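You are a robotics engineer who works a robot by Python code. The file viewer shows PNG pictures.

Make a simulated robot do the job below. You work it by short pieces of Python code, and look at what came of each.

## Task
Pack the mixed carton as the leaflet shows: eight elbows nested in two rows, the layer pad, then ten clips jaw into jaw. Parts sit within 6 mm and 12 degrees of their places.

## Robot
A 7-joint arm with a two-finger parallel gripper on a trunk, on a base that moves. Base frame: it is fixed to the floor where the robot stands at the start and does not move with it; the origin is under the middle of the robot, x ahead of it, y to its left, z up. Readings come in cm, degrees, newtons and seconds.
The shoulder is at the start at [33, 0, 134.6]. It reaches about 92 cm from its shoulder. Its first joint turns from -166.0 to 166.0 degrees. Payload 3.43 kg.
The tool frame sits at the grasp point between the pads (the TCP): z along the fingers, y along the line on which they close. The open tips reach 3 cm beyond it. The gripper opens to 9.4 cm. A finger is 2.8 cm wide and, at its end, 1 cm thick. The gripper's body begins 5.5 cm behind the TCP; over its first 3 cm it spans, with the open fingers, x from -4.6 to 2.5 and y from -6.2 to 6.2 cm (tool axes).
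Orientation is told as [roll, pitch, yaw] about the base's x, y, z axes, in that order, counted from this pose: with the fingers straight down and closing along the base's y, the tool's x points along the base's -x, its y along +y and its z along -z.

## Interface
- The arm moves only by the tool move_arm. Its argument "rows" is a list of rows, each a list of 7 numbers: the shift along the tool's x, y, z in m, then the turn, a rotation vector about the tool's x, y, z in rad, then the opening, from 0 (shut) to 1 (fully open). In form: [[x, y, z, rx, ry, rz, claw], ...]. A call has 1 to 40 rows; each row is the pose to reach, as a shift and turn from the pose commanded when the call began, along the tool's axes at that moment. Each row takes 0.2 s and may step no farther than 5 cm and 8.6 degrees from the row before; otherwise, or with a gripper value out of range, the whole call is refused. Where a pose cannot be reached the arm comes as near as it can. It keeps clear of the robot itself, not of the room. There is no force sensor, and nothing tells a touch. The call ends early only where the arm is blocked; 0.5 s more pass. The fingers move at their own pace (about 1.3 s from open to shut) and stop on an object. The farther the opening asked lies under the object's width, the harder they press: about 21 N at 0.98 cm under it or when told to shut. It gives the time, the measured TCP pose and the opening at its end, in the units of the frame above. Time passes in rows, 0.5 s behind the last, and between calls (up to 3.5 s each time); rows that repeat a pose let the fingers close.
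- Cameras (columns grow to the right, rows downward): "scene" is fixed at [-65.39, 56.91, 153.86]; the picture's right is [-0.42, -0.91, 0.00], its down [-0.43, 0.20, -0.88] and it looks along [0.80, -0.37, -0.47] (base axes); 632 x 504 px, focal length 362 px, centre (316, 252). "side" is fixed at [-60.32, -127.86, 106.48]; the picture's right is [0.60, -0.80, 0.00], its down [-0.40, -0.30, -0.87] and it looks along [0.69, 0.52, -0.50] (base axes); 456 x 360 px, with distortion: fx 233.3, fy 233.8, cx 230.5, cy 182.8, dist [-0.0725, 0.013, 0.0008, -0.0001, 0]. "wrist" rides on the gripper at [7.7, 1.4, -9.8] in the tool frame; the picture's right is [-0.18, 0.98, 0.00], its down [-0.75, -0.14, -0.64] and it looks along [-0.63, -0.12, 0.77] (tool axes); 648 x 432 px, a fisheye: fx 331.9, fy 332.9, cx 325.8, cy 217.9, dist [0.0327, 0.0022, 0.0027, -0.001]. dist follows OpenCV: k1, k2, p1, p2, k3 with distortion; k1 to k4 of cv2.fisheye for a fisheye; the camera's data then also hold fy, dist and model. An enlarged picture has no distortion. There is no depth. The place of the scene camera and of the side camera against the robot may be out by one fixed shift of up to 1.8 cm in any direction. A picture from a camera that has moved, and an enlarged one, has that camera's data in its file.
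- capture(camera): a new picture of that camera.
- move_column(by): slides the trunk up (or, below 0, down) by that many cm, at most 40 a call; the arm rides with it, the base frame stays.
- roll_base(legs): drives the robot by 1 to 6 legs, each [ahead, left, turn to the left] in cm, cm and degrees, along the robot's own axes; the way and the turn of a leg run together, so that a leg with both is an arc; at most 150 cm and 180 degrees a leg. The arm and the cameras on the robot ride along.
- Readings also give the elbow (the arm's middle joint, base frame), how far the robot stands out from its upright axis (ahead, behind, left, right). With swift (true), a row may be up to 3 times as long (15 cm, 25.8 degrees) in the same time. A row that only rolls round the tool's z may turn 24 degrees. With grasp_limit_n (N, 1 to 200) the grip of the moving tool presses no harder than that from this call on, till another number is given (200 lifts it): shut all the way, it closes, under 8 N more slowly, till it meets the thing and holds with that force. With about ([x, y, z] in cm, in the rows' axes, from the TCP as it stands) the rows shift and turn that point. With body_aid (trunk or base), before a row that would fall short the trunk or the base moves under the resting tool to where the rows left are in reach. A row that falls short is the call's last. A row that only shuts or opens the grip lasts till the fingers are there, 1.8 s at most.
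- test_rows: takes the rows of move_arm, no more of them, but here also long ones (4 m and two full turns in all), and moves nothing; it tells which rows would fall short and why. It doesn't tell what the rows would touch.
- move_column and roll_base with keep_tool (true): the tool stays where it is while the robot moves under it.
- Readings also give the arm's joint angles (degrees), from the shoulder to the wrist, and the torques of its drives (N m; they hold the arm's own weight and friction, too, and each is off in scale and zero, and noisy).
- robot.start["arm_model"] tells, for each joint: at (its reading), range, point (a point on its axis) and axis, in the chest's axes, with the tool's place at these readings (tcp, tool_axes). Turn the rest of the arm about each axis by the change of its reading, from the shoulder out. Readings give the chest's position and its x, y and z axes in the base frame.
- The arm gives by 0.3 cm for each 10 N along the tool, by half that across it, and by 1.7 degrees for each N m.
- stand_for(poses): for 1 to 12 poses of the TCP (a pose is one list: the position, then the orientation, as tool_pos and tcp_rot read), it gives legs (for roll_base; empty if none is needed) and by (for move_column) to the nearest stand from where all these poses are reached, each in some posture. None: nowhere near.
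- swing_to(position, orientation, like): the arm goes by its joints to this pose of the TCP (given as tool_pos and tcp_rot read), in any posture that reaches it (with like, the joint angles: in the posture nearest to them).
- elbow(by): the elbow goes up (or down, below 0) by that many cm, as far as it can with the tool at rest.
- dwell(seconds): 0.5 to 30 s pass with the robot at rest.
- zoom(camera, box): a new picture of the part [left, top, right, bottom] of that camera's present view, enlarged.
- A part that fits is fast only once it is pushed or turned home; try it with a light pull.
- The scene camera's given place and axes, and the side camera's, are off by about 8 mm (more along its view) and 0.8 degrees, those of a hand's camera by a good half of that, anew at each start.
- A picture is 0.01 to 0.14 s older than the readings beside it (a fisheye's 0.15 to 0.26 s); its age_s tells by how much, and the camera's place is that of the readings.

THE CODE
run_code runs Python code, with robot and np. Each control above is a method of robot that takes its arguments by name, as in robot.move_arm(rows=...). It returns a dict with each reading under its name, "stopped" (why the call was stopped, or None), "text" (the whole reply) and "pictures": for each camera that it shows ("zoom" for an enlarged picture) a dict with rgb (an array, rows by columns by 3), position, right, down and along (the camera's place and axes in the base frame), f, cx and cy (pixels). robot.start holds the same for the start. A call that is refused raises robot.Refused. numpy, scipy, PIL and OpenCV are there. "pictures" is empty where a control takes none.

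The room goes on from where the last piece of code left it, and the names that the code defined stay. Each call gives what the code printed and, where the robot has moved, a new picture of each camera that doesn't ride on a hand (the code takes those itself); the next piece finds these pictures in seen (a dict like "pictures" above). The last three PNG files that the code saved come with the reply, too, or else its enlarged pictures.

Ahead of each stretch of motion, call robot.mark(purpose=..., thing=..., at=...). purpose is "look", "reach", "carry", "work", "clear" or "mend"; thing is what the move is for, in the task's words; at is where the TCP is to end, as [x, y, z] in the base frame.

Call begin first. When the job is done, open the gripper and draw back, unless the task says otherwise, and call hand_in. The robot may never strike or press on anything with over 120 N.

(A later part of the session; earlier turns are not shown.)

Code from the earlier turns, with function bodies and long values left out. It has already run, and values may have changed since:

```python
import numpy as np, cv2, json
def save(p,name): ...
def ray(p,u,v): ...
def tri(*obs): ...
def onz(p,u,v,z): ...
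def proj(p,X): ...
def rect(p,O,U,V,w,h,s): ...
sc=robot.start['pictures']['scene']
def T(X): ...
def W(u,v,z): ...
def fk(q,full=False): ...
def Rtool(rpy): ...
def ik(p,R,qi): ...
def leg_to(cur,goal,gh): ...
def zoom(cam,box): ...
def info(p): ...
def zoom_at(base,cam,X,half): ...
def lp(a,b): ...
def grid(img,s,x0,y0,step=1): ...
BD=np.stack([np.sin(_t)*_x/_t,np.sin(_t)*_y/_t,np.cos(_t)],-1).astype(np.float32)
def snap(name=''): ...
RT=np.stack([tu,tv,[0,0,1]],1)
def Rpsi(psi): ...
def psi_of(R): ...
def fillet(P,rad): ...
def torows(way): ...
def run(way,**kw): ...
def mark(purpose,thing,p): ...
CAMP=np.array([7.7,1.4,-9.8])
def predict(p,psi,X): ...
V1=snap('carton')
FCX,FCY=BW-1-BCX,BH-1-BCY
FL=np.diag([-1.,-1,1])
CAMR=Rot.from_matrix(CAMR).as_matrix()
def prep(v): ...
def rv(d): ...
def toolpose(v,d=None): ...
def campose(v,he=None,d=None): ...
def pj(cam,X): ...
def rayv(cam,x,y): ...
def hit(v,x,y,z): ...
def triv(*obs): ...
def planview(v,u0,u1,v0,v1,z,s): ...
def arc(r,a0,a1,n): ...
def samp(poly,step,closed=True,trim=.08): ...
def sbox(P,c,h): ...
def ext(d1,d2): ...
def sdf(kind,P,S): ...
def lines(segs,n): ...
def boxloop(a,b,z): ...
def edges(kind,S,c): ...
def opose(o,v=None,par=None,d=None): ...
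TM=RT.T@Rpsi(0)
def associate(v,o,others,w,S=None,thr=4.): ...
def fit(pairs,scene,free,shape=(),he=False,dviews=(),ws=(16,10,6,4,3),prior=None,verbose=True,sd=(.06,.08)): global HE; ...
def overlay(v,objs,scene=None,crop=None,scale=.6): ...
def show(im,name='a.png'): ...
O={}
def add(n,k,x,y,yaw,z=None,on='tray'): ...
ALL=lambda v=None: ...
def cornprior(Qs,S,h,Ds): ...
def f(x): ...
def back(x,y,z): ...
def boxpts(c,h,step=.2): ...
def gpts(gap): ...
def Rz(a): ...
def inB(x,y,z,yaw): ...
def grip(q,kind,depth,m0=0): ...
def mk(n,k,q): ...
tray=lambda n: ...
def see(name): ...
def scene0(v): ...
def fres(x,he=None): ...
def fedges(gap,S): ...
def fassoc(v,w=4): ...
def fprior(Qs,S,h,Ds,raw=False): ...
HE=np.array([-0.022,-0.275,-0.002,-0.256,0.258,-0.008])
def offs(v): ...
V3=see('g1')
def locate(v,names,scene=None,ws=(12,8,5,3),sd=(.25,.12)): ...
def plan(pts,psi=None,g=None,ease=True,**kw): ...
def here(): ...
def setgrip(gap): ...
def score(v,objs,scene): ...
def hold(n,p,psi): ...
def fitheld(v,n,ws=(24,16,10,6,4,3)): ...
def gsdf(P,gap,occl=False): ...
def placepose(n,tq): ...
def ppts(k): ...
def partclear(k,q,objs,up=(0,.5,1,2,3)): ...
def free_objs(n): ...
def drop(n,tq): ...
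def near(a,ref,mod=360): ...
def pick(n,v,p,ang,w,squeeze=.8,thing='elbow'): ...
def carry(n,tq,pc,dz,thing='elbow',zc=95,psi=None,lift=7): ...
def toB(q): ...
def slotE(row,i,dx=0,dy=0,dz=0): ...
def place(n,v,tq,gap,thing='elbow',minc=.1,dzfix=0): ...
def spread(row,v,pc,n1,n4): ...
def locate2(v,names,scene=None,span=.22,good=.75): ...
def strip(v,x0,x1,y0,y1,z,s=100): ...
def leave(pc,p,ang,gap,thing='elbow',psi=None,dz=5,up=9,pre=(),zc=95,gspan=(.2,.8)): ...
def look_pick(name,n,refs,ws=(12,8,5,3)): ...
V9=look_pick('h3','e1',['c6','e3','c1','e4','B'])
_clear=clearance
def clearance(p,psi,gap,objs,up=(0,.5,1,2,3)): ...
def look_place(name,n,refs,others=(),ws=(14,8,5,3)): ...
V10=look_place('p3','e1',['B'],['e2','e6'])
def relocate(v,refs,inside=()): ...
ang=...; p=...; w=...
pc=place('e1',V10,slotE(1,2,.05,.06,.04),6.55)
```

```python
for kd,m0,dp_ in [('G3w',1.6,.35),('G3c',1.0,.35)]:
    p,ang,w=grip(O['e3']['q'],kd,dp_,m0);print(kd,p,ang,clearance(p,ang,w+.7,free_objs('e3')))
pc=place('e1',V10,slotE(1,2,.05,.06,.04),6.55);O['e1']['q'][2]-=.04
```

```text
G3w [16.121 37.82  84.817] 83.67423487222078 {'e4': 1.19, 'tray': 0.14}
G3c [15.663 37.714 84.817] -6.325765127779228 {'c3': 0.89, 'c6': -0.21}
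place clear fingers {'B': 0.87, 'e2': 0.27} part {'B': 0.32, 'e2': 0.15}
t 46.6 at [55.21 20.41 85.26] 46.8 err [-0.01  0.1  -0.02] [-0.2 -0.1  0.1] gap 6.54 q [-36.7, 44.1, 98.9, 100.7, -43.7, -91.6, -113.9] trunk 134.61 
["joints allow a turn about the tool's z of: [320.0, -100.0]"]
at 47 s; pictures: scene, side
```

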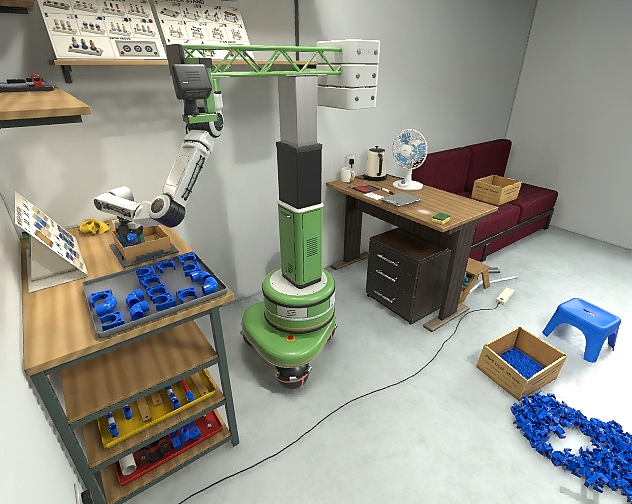

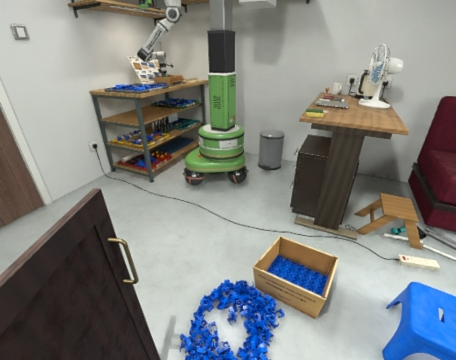

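```python
_gsdf=gsdf
def gsdf(P,gap,occl=False):
    if gap is None: return np.ones(P.shape[:-1])
    return _gsdf(P,gap,occl)
SD=np.zeros(6)
def sceneview(name,X,half=(62,50),mag=1.):
    u,v=proj(sc,W(*X));z=zoom('scene',[max(u-half[0],0),v-half[1],max(u-half[0],0)+2*half[0],v+half[1]])
    c=T(z['position']);a=np.array(X,float)-c;a/=np.linalg.norm(a);rt=np.cross(a,[0,0,1]);rt/=np.linalg.norm(rt);Rc=np.stack([rt,np.cross(a,rt),a],1)
    D=(BD[::-1,::-1]*[-1,-1,1])@Rc.T@RT.T;uv=proj(z,np.array(z['position'])+D).astype(np.float32)
    img=cv2.remap(z['rgb'],uv[...,0]-.5,uv[...,1]-.5,cv2.INTER_CUBIC)
    tR=Rc@(rv(HE[3:])@CAMR@FL).T
    return dict(name=name,F=img,S=cv2.GaussianBlur(img.astype(np.float32),(0,0),.6),tp=c-tR@(CAMP+HE[:3]),tR=tR,d=SD.copy(),read=dict(finger_gap=None),
        valid=cv2.erode((img.max(-1)>3).astype(np.uint8),np.ones((15,15),np.uint8))>0)
SV=sceneview('sv',(15,20,81),(75,60));SV['d'][:3]=[.8,0,1.6]
ctr=(int(FCX)-290,int(FCY)-230,int(FCX)+290,int(FCY)+230)
refs=['e3','e4','e5','c1','c2','c3','c4','c5','c7','c8','c9']
_=fit([(SV,O[n]) for n in refs],ALL,{},dviews=(SV,),ws=(14,10,6,4,3,2),sd=(3,.5),verbose=False);print(SV['d'],score(SV,[O[n] for n in refs],ALL()))
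add('e7','E',7,4.5,45);add('e8','E',16.3,4.6,135);add('c10','C',6,13.5,90)
show(overlay(SV,ALL(),crop=ctr,scale=2.5));show(grid(planview(SV,0,24,0,20,83,40),40,0,-20,2),'b.png')
```

```text
[ 0.306  0.174  0.69  -0.258 -0.339 -0.325] 0.856324461815667
at 47 s; pictures: a.png, b.png
```

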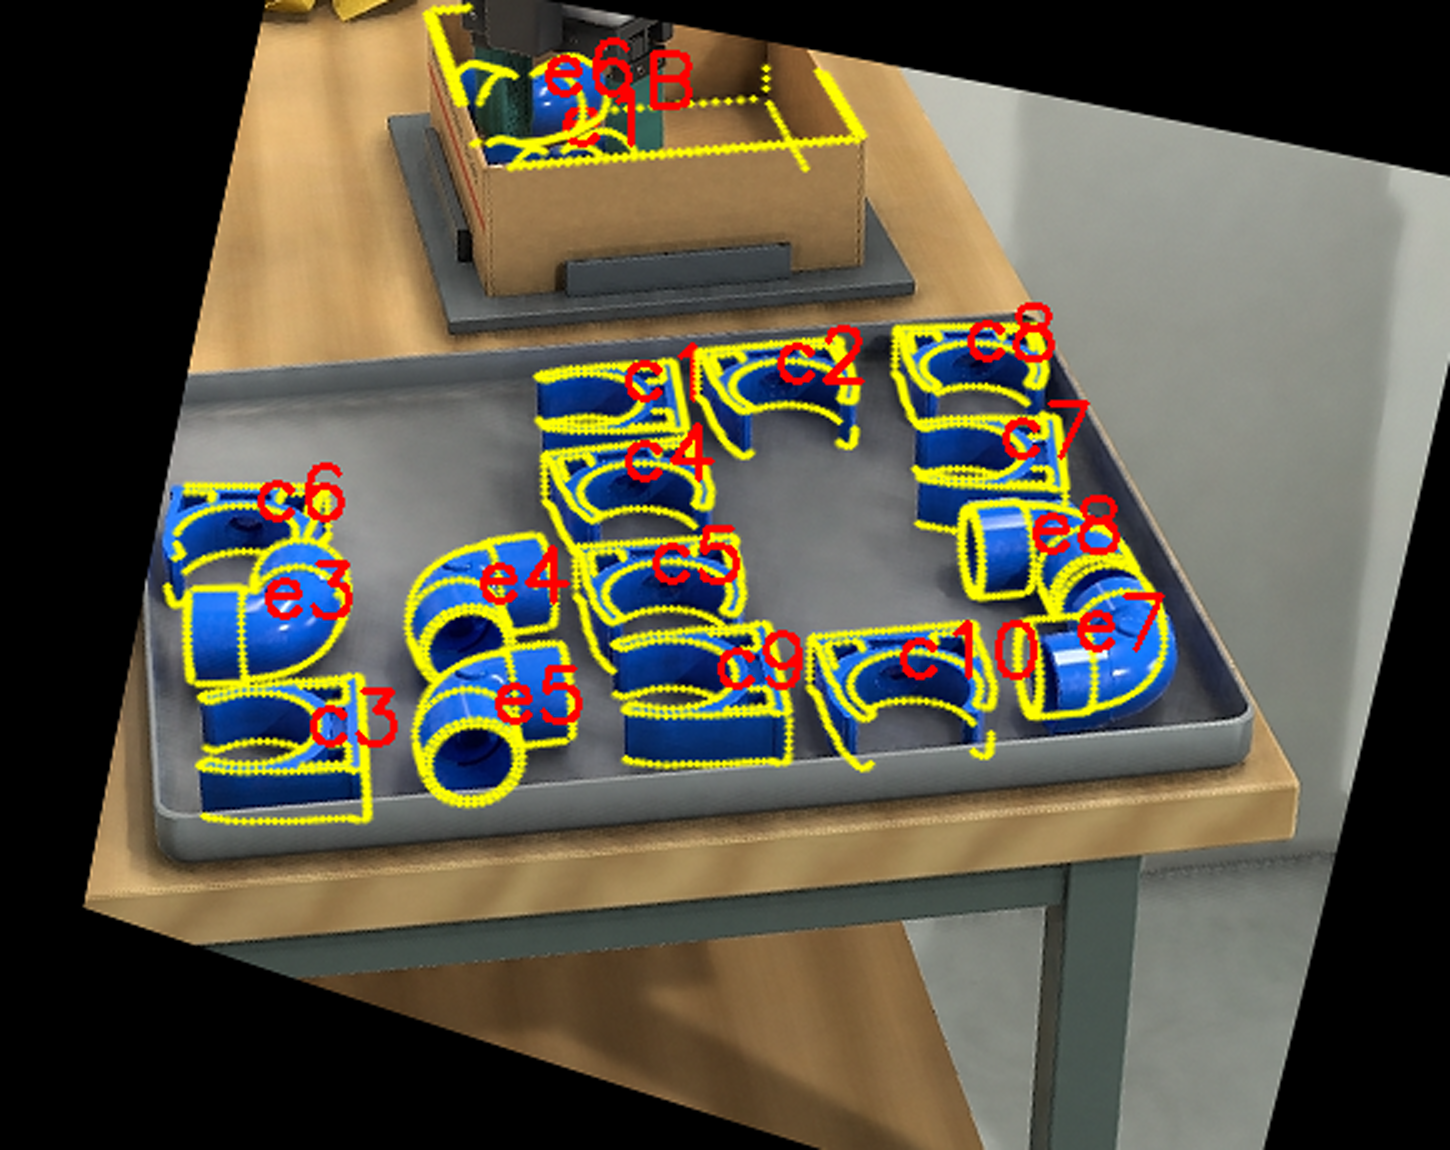

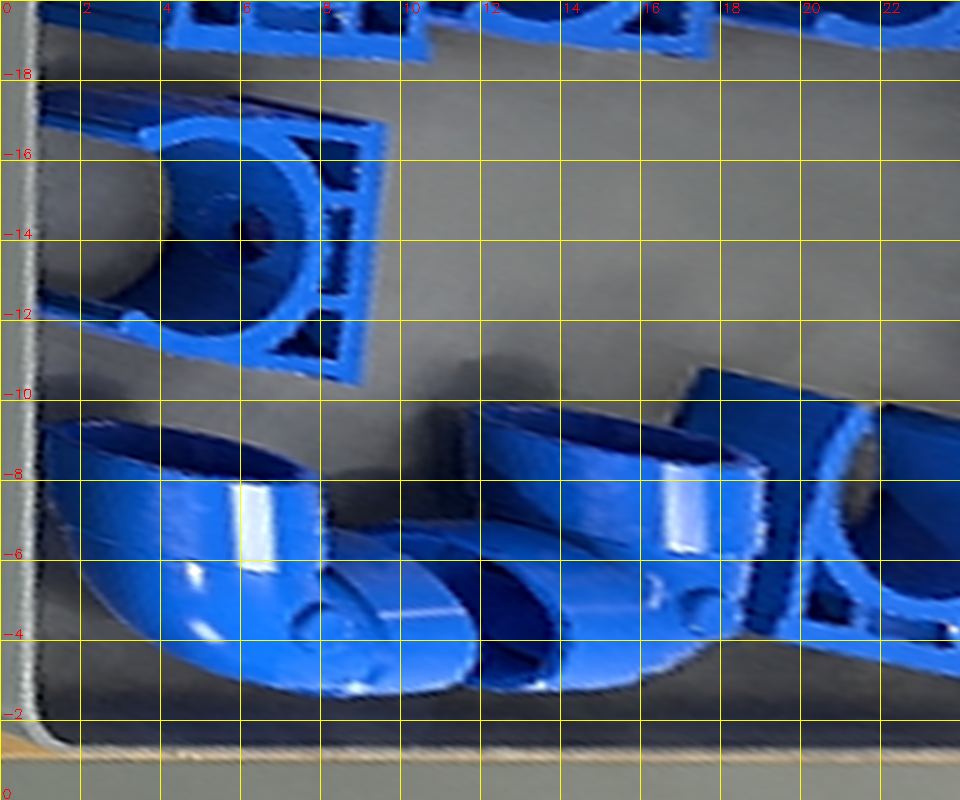

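```python
SD=SV['d'].copy()
O['e7']['q'][:2]=[6.2,4.0];O['c10']['q'][[0,1,3]]=[6.2,13.9,84];O['e8']['q'][:2]=[16.9,4.6]
for n in ('e7','e8','c10'): _=fit([(SV,O[n])],ALL,{n:[0,1,3]},ws=(8,6,4,3,2));print(score(SV,[O[n]],ALL()))
oo=dict(O['e8'],q=O['e8']['q'].copy());_=fit([(V3,oo),(V1,oo)],[oo],{'e8':[0,1,3]},ws=(24,14,8,4))
for n in ['e3','e4','e5','e7','e8']:
    for kd,m0,dp_ in [('G2',0,.7),('G3w',2.3,.9),('G3w',1.6,.35)]:
        p,ang,w=grip(O[n]['q'],kd,dp_,m0);print(n,kd,m0,p.round(1),round(ang),clearance(p,ang,w+.8,free_objs(n)))
show(overlay(SV,[O[n] for n in ('e7','e8','c10')],scene=ALL(),crop=ctr,scale=2.5))
```

```text
sv e7 n 188 / 190 med px 0.26 [ 6.01  4.17 82.17 48.75  0.    0.  ]
0.7809616013511606
sv e8 n 229 / 231 med px 0.37 [ 16.76   4.57  82.17 136.58   0.     0.  ]
0.7433613317255227
sv c10 n 202 / 203 med px 0.20 [ 5.93 13.89 80.26 84.18  0.    0.  ]
0.872471386478455
g1 e8 n 69 / 73 med px 0.69 [ 16.75   4.6   82.17 136.58   0.     0.  ]
carton e8 n 35 / 36 med px 0.43 [ 16.75   4.6   82.17 136.58   0.     0.  ]
e3 G2 0 [15.6 37.8 84.5] 39 {'tray': 1.13}
e3 G3w 2.3 [16.8 37.7 84.3] 84 {'e4': 1.18, 'tray': 0.17}
e3 G3w 1.6 [16.1 37.8 84.8] 84 {'e4': 1.14, 'tray': 0.09}
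e4 G2 0 [15.4 29.5 84.5] -128 {'e3': 1.21, 'c5': 0.73}
e4 G3w 2.3 [14.2 29.3 84.3] -83 {'e3': 1.17, 'c5': -0.04}
e4 G3w 1.6 [14.9 29.4 84.8] -83 {'e3': 0.83, 'c5': -0.04}
e5 G2 0 [ 7.1 29.9 84.5] -133 {'e4': 1.18, 'c3': 0.98, 'c9': 1.39, 'tray': 1.16}
e5 G3w 2.3 [ 6.  29.8 84.3] -88 {'c3': 0.45, 'c9': 0.53}
e5 G3w 1.6 [ 6.7 29.9 84.8] -88 {'c3': 0.39, 'c9': 0.52}
e7 G2 0 [ 7.1  5.4 84.5] 49 {'c10': 1.18, 'tray': 0.41}
e7 G3w 2.3 [ 8.2  5.5 84.3] 94 {'c10': 0.2, 'tray': -0.17}
e7 G3w 1.6 [ 7.5  5.4 84.8] 94 {'c10': 0.48, 'tray': -0.21}
e8 G2 0 [15.6  5.7 84.5] 137 {'c7': 0.87, 'tray': 0.86}
e8 G3w 2.3 [15.5  6.8 84.3] 182 {'c7': 0.72, 'e7': 0.46}
e8 G3w 1.6 [15.6  6.1 84.8] 182 {'c7': 0.56, 'e7': 0.62}
at 47 s; pictures: a.png
```

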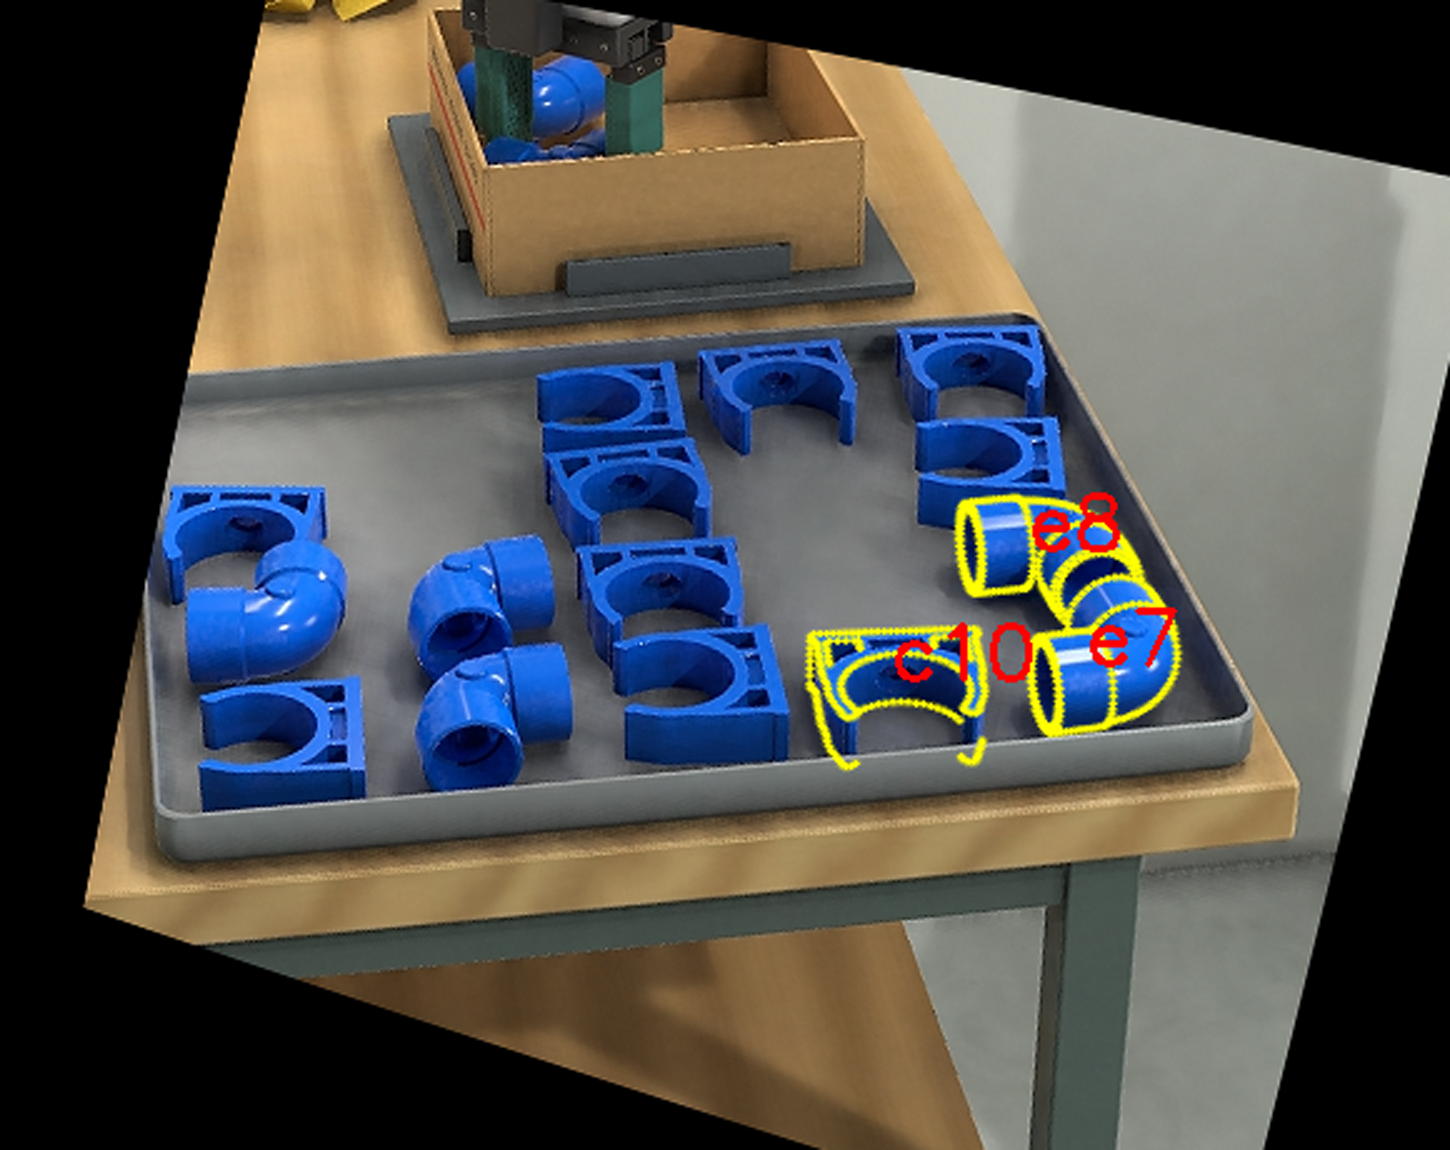

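```python
p,ang,w=grip(O['e3']['q'],'G3w',.35,1.6)
leave(pc,p,ang,w+.68)
V11=look_pick('h4','e3',['c3','e4','e5','c6','c9'])
```

```text
t 50.5 at [16.12 37.82 89.82] 83.7 err [-0.06 -0.03  0.  ] [0. 0. 0.] gap 6.74 q [-64.1, 57.2, 83.0, 71.9, -56.6, -85.9, -90.6] trunk 134.41 
["joints allow a turn about the tool's z of: [270.0, -100.0]"]
h4 cam-cmd [-0.092 -0.056 -0.124] [-0.071  0.124 -0.264] read-cmd [-0.064 -0.027  0.003] [0.    0.    0.026]
located h4 score 0.67 [ 0.09  0.04  0.02  0.04  0.06 -0.04] offs [ 0.01  0.   -0.04] [ 0.01  0.12 -0.16]
h4 e3 n 194 / 203 med px 0.45 [14.41 36.84 82.17 38.65  0.    0.  ]
score 0.59 moved [ 0.01 -0.01  0.   -0.03  0.    0.  ]
at 51 s; pictures: scene, side, a.png
```

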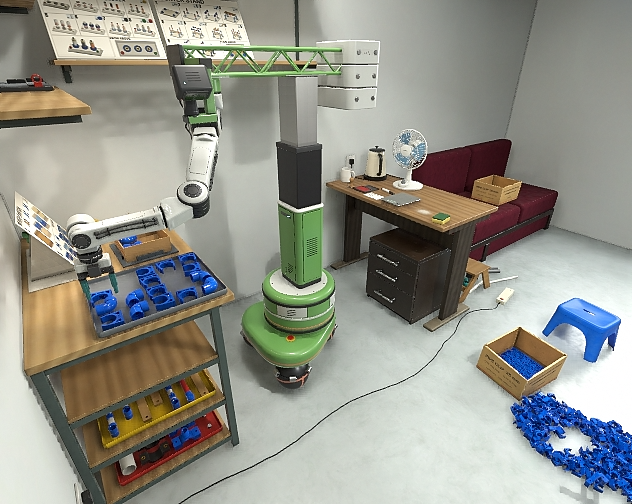

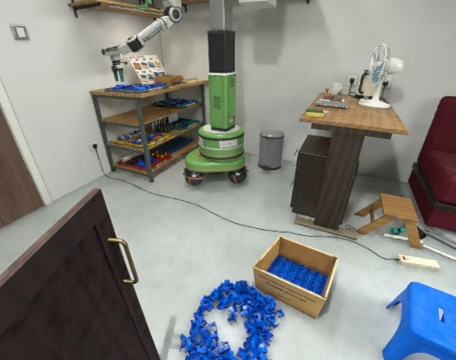

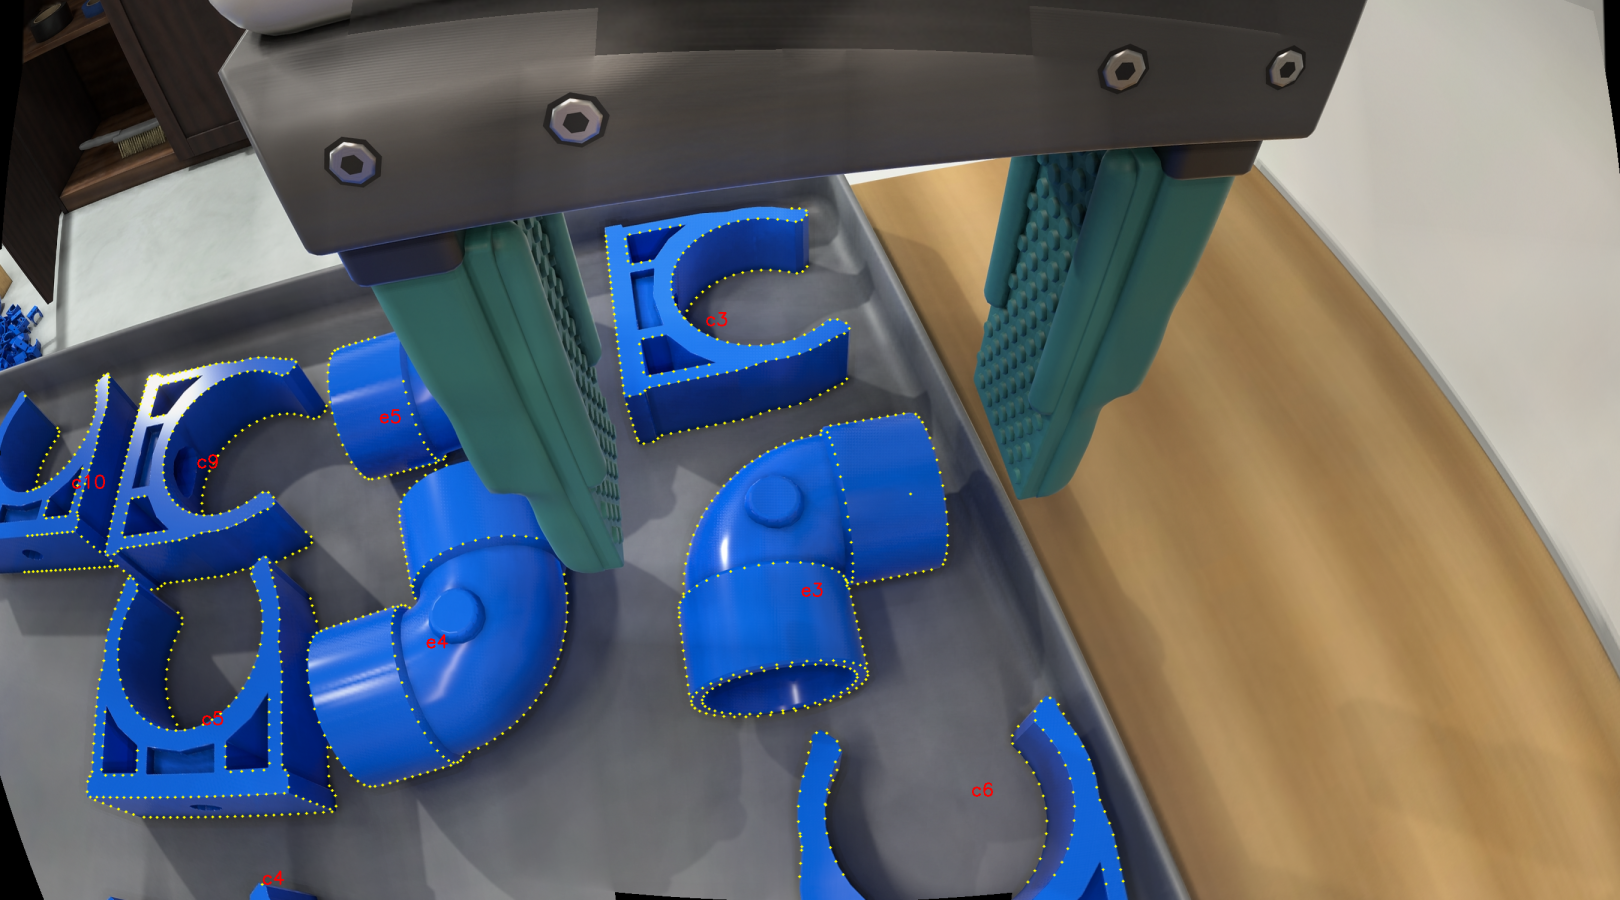

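```python
p,ang,w=grip(O['e3']['q'],'G3w',.33,1.6);pc=pick('e3',V11,p,ang,w,squeeze=.7)
carry('e3',slotE(1,3,.18),pc,7.5)
V12=look_place('p4','e3',['B'],['e1','e6'])
```

```text
pick clear {'e3': 0.31, 'e4': 1.22, 'tray': 0.19}
t 52.5 at [16.12 37.81 84.88] 83.8 err [ 0.05 -0.   -0.06] [ 0.   0.  -0.1] gap 6.05 q [-62.4, 53.5, 83.1, 65.5, -53.8, -80.9, -87.5] trunk 134.41 
["joints allow a turn about the tool's z of: [260.0, -90.0]"]
t 56.2 at [59.96 20.92 93.25] 46.8 err [ 0.13 -0.04  0.05] [ 0.  -0.3  0.1] gap 6.05 q [-24.7, 48.7, 88.0, 103.8, -49.9, -100.2, -121.3] trunk 134.53 
["joints allow a turn about the tool's z of: [310.0, -70.0]"]
p4 cam-cmd [-0.026  0.098 -0.127] [-0.078 -0.309 -0.249] read-cmd [ 0.126 -0.037  0.047] [ 0.009 -0.283  0.114]
p4 e3 n 167 / 178 med px 0.70 [ -1.16   1.55  -2.52 -45.1   -0.06   0.38]
score 0.52
located p4 score 0.59 [ 0.03  0.04  0.09 -0.01 -0.09  0.15] offs [0.08 0.07 0.05] [-0.04 -0.39  0.09]
e1 [-4.21  4.49  1.9   0.25] n [66] score 0.65
e6 [ 6.09  4.49  1.9  -0.36] n [192] score 0.60
at 56 s; pictures: scene, side, a.png
```

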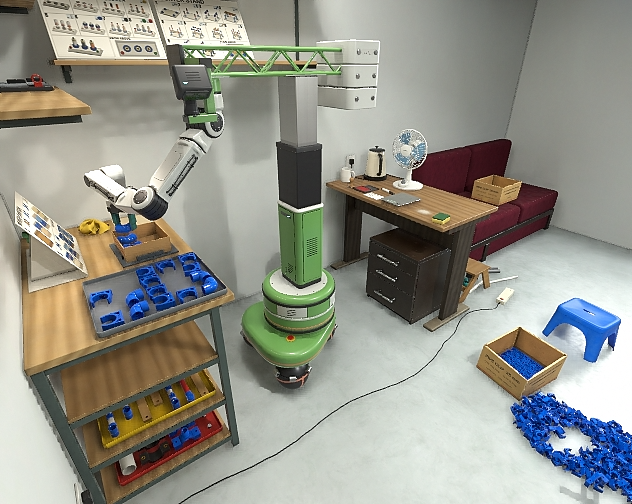

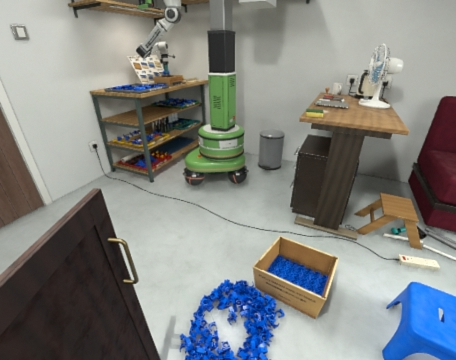

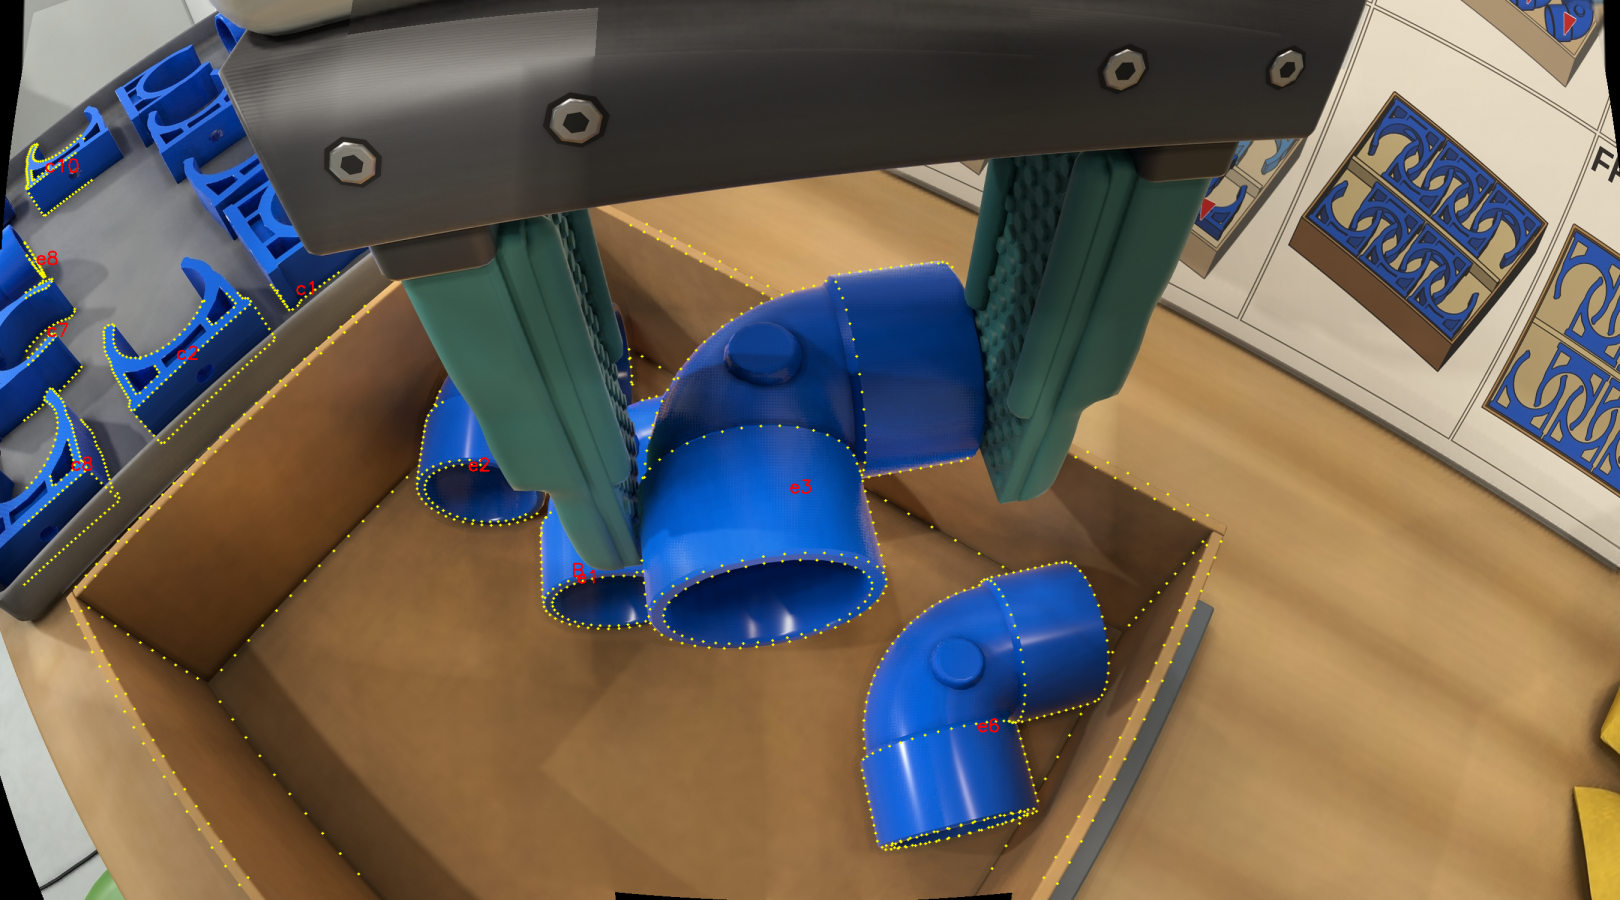

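```python
def lowest(n,mk_,gap,lo,hi,need=.16):
    for dz in np.arange(lo,hi,.05):
        pt_,at_=placepose(n,mk_(dz));c=clearance(pt_,at_,gap,free_objs(n),up=(0,))
        if min(list(c.values())+[9])>=need: return dz,c
dz,c=lowest('e3',lambda dz:slotE(1,3,.17,.0,dz),6.55,1.5,3);print(dz,c,partclear('E',slotE(1,3,.17),free_objs('e3')))
pc=place('e3',V12,slotE(1,3,.17,0,dz),6.55);O['e3']['q']=slotE(1,3,.17)
V13=see('r4');locate2(V13,['B'])
_=fit([(V13,O['e3'])],ALL,{'e3':[0,1,2,3,4,5]},ws=(24,14,8,5,3));print(toB(O['e3']['q']),score(V13,[O['e3']],ALL()))
for m in ('e1','e6'): _=fit([(V13,O[m])],ALL,{m:[0,1,3]},ws=(10,6,4,3),verbose=False);print(m,toB(O[m]['q']))
show(overlay(V13,ALL()))
```

```text
2.500000000000001 {'B': 0.44, 'e1': 0.17, 'e6': 0.35} {'B': 0.38, 'e1': 0.23, 'e6': 0.36}
place clear fingers {'B': 0.44, 'e1': 0.17, 'e6': 0.35} part {'B': 0.38, 'e1': 0.95}
t 57.9 at [59.84 20.89 88.05] 46.8 err [ 0.04  0.08 -0.01] [ 0.1 -0.1  0. ] gap 6.54 q [-26.0, 45.9, 92.1, 98.7, -46.0, -94.5, -118.5] trunk 134.52 
["joints allow a turn about the tool's z of: [310.0, -90.0]"]
r4 cam-cmd [ 0.043  0.01  -0.043] [-0.052 -0.093 -0.178] read-cmd [ 0.038  0.082 -0.01 ] [ 0.073 -0.068  0.003]
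located r4 score 0.47 [ 0.07  0.02 -0.05 -0.04 -0.1   0.15] offs [ 0.11  0.06 -0.08] [-0.03 -0.19  0.07]
r4 e3 n 190 / 195 med px 0.54 [58.27 21.04 83.14  3.32 -0.36  0.51]
[1.2  4.33 1.96 1.53] 0.5937655552349994
e1 [-4.23  4.49  1.9   0.32]
e6 [ 6.1   4.5   1.9  -0.35]
at 58 s; pictures: scene, side, a.png
```

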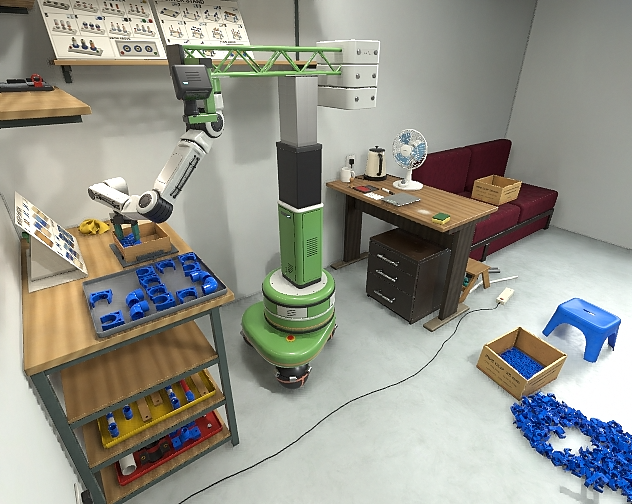

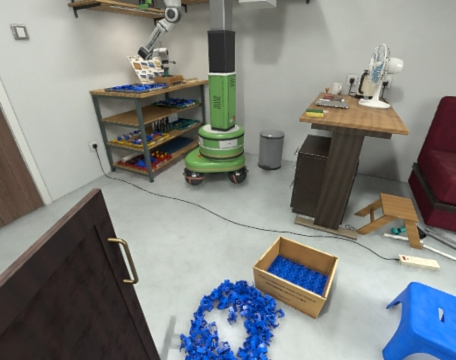

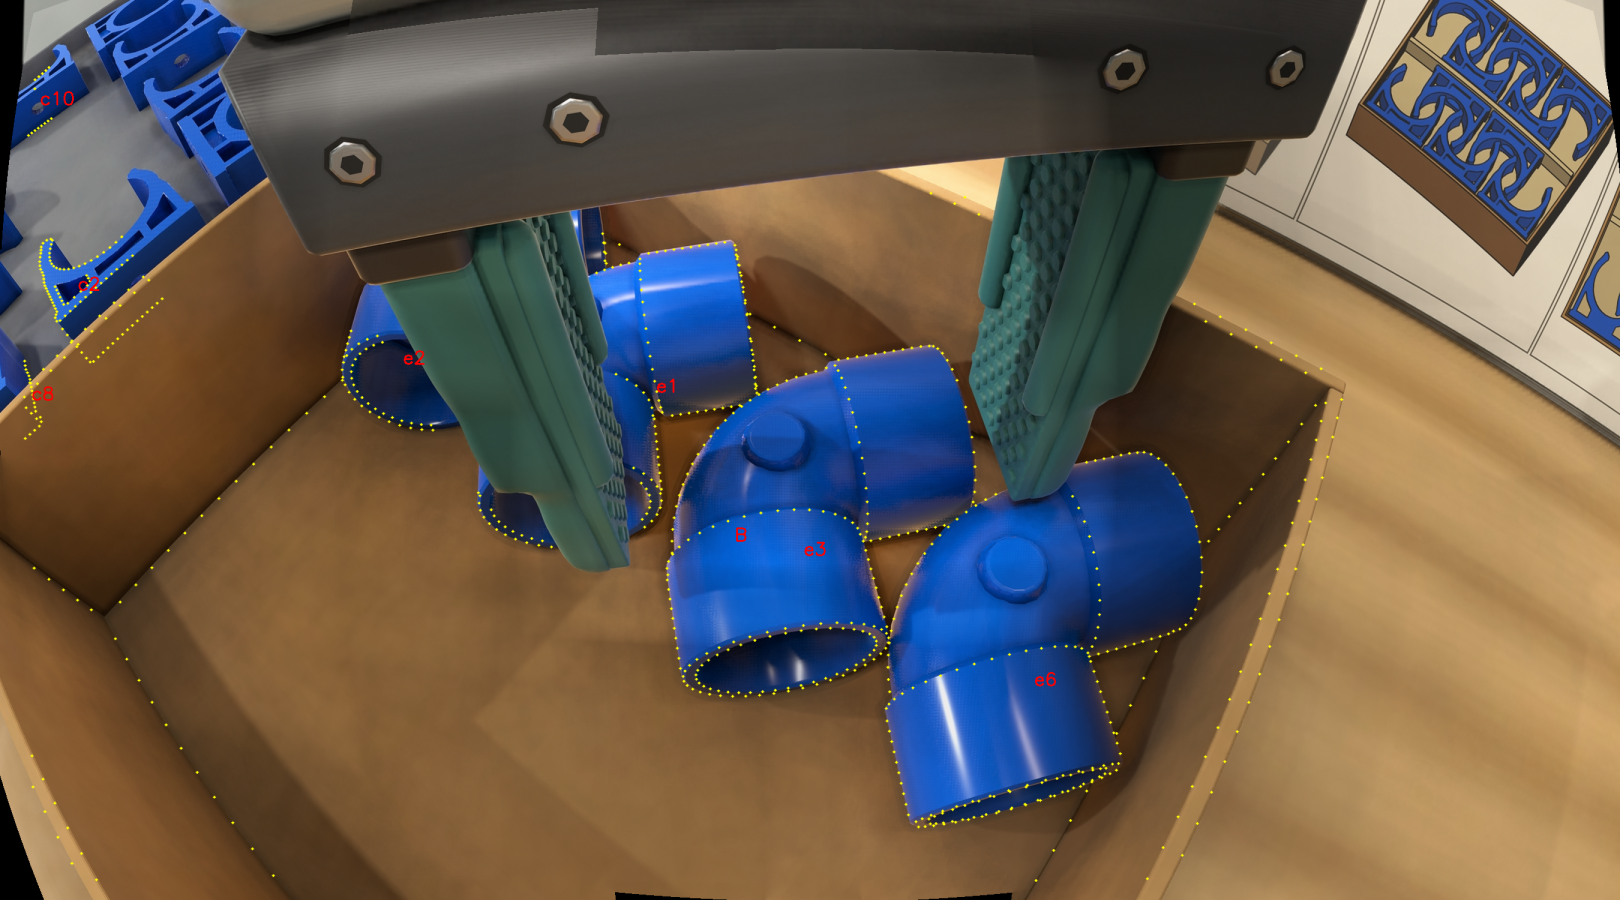

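```python
O['e3']['q'][[2,4,5]]=[O['e1']['q'][2],0,0];_=fit([(V13,O['e3'])],ALL,{'e3':[0,1,3]},ws=(4,3));print(toB(O['e3']['q']))
p,ang,w=grip(O['e4']['q'],'G2',.7);ang=near(ang,50,180)
leave(pc,p,ang,w+1,up=6.5)
V14=look_pick('h5','e4',['c3','e5','c5','c6','c9','c4'])
```

```text
r4 e3 n 189 / 196 med px 0.77 [58.25 21.04 83.08  3.38  0.    0.  ]
[1.19 4.33 1.9  1.6 ]
t 61.9 at [15.41 29.52 89.47] 52.1 err [-0.1   0.01 -0.19] [ 0.1 -0.1  0. ] gap 6.04 q [-78.4, 60.9, 97.6, 87.8, -61.0, -82.1, -65.4] trunk 134.64 
["joints allow a turn about the tool's z of: [240.0, -140.0]"]
h5 cam-cmd [-0.264 -0.066 -0.152] [ 0.065 -0.013 -0.298] read-cmd [-0.101  0.008 -0.187] [ 0.079 -0.061  0.039]
located h5 score 0.68 [ 0.1   0.1   0.02 -0.01  0.02 -0.01] offs [-0.08  0.07 -0.15] [ 0.07 -0.02 -0.14]
h5 e4 n 191 / 197 med px 0.64 [  16.4    30.77   82.17 -128.04    0.      0.  ]
score 0.57 moved [ 0.01 -0.    0.   -0.11  0.    0.  ]
at 62 s; pictures: scene, side, a.png
```

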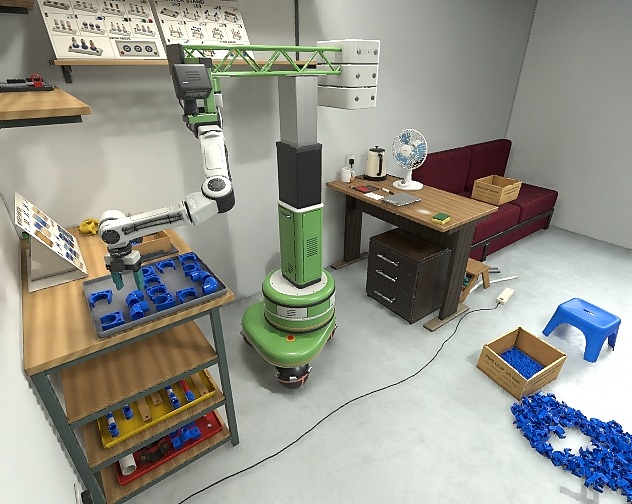

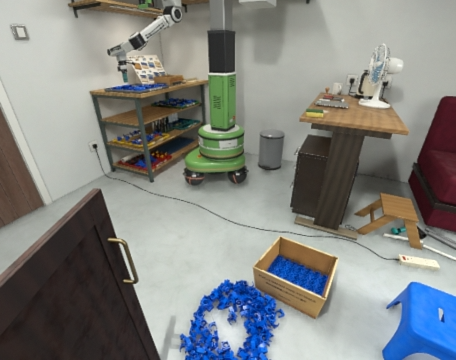

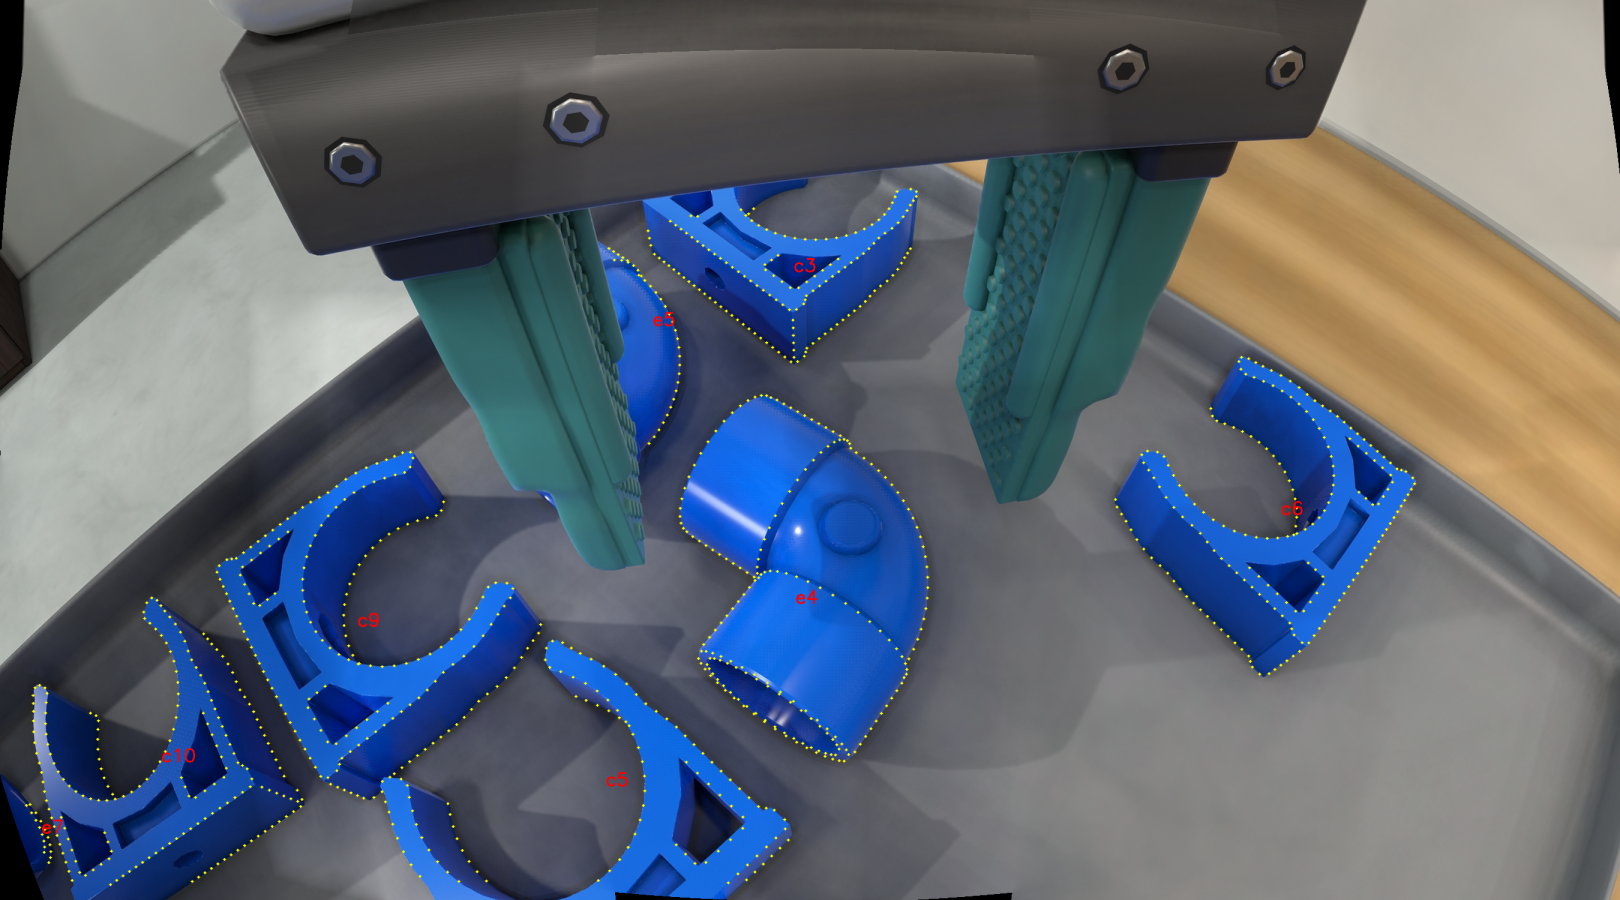

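```python
p,ang,w=grip(O['e4']['q'],'G2',.7);pc=pick('e4',V14,p,ang,w)
carry('e4',slotE(2,4,-1.45),pc,7.7)
V15=look_place('p5','e4',['B'],['e2','e3','e6'])
```

```text
pick clear {'e4': 0.37, 'c5': 0.65}
t 63.9 at [15.5  29.45 84.62] 52.1 err [-0.05 -0.15 -0.01] [ 0.1 -0.1 -0.1] gap 4.92 q [-77.7, 57.5, 100.1, 82.4, -58.4, -77.4, -63.2] trunk 134.63 
["joints allow a turn about the tool's z of: [240.0, -140.0]"]
t 67.3 at [51.41 12.02 93.08] 1.8 err [-0.03 -0.06 -0.1 ] [-0.3 -0.2  0.2] gap 4.92 q [-44.3, 51.7, 107.1, 124.6, -49.7, -99.1, -84.9] trunk 134.41 
["joints allow a turn about the tool's z of: [300.0, -100.0]"]
p5 cam-cmd [-0.048 -0.043 -0.019] [-0.209 -0.098  0.024] read-cmd [-0.031 -0.06  -0.103] [-0.293 -0.21   0.214]
p5 e4 n 177 / 184 med px 0.74 [   1.59    0.12   -2.26 -178.74    0.04    0.39]
score 0.54
located p5 score 0.71 [ 0.06 -0.04  0.22 -0.05  0.02  0.22] offs [ 0.02 -0.09  0.16] [-0.3  -0.13  0.34]
e2 [-9.37  4.72  1.9  -2.76] n [45] score 0.67
e3 [1.19 4.33 1.9  1.6 ] n [] score 0.00
e6 [ 6.17  4.54  1.9  -0.61] n [88] score 0.71
at 67 s; pictures: scene, side, a.png
```

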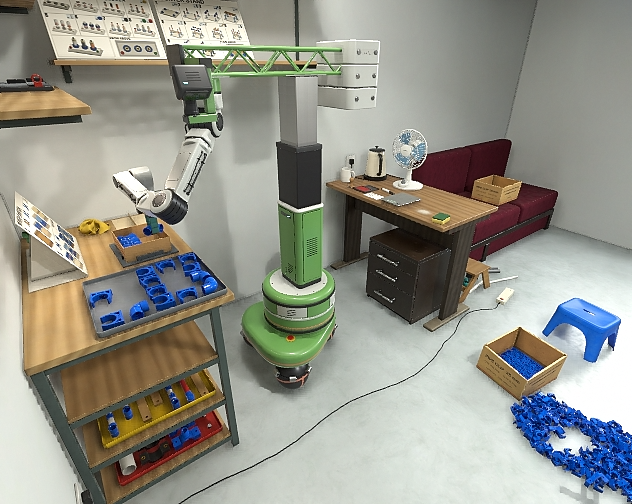

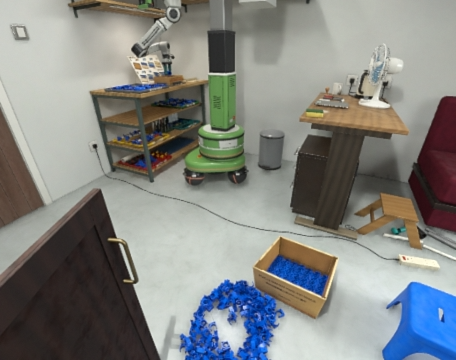

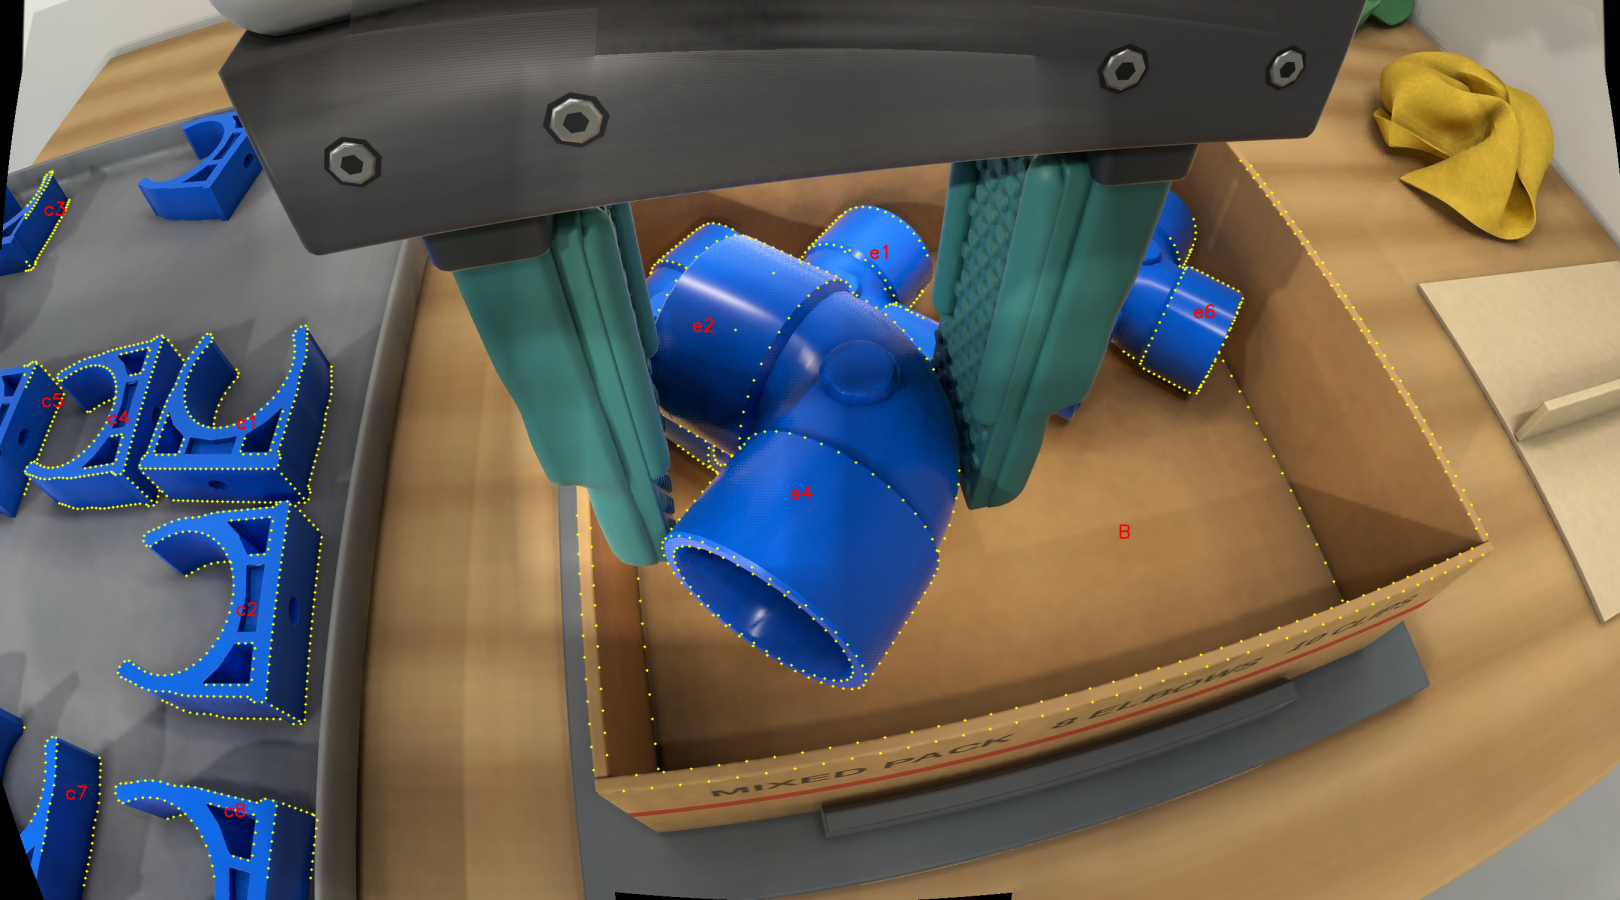

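```python
locate2(V15,['B','c1','c2','c4','c7','c8']);print(score(V15,[O['B']],ALL()))
oo=dict(O['B'],q=O['B']['q'].copy());_=fit([(V15,oo)],[oo,O['e4']],{'B':[0,1,2,3]},ws=(5,3,3));print(oo['q']-O['B']['q'])
for m in ('e2','e6','e1'): _=fit([(V15,O[m])],ALL,{m:[0,1,3]},ws=(6,4,3),verbose=False);print(m,toB(O[m]['q']))
show(overlay(V15,ALL(),crop=(900,700,2600,1450),scale=1))
```

```text
located p5 score 0.69 [ 0.06 -0.02  0.21 -0.16 -0.01  0.16] offs [ 0.02 -0.07  0.15] [-0.41 -0.16  0.28]
0.6432463708068598
p5 B n 200 / 215 med px 0.31 [57.21 16.67 81.17  1.71  0.    0.  ]
[ 0.01  -0.002 -0.007 -0.072  0.     0.   ]
e2 [-9.35  4.68  1.9  -2.67]
e6 [ 6.17  4.51  1.9  -0.69]
e1 [-4.14  4.54  1.9   0.22]
at 67 s; pictures: a.png
```

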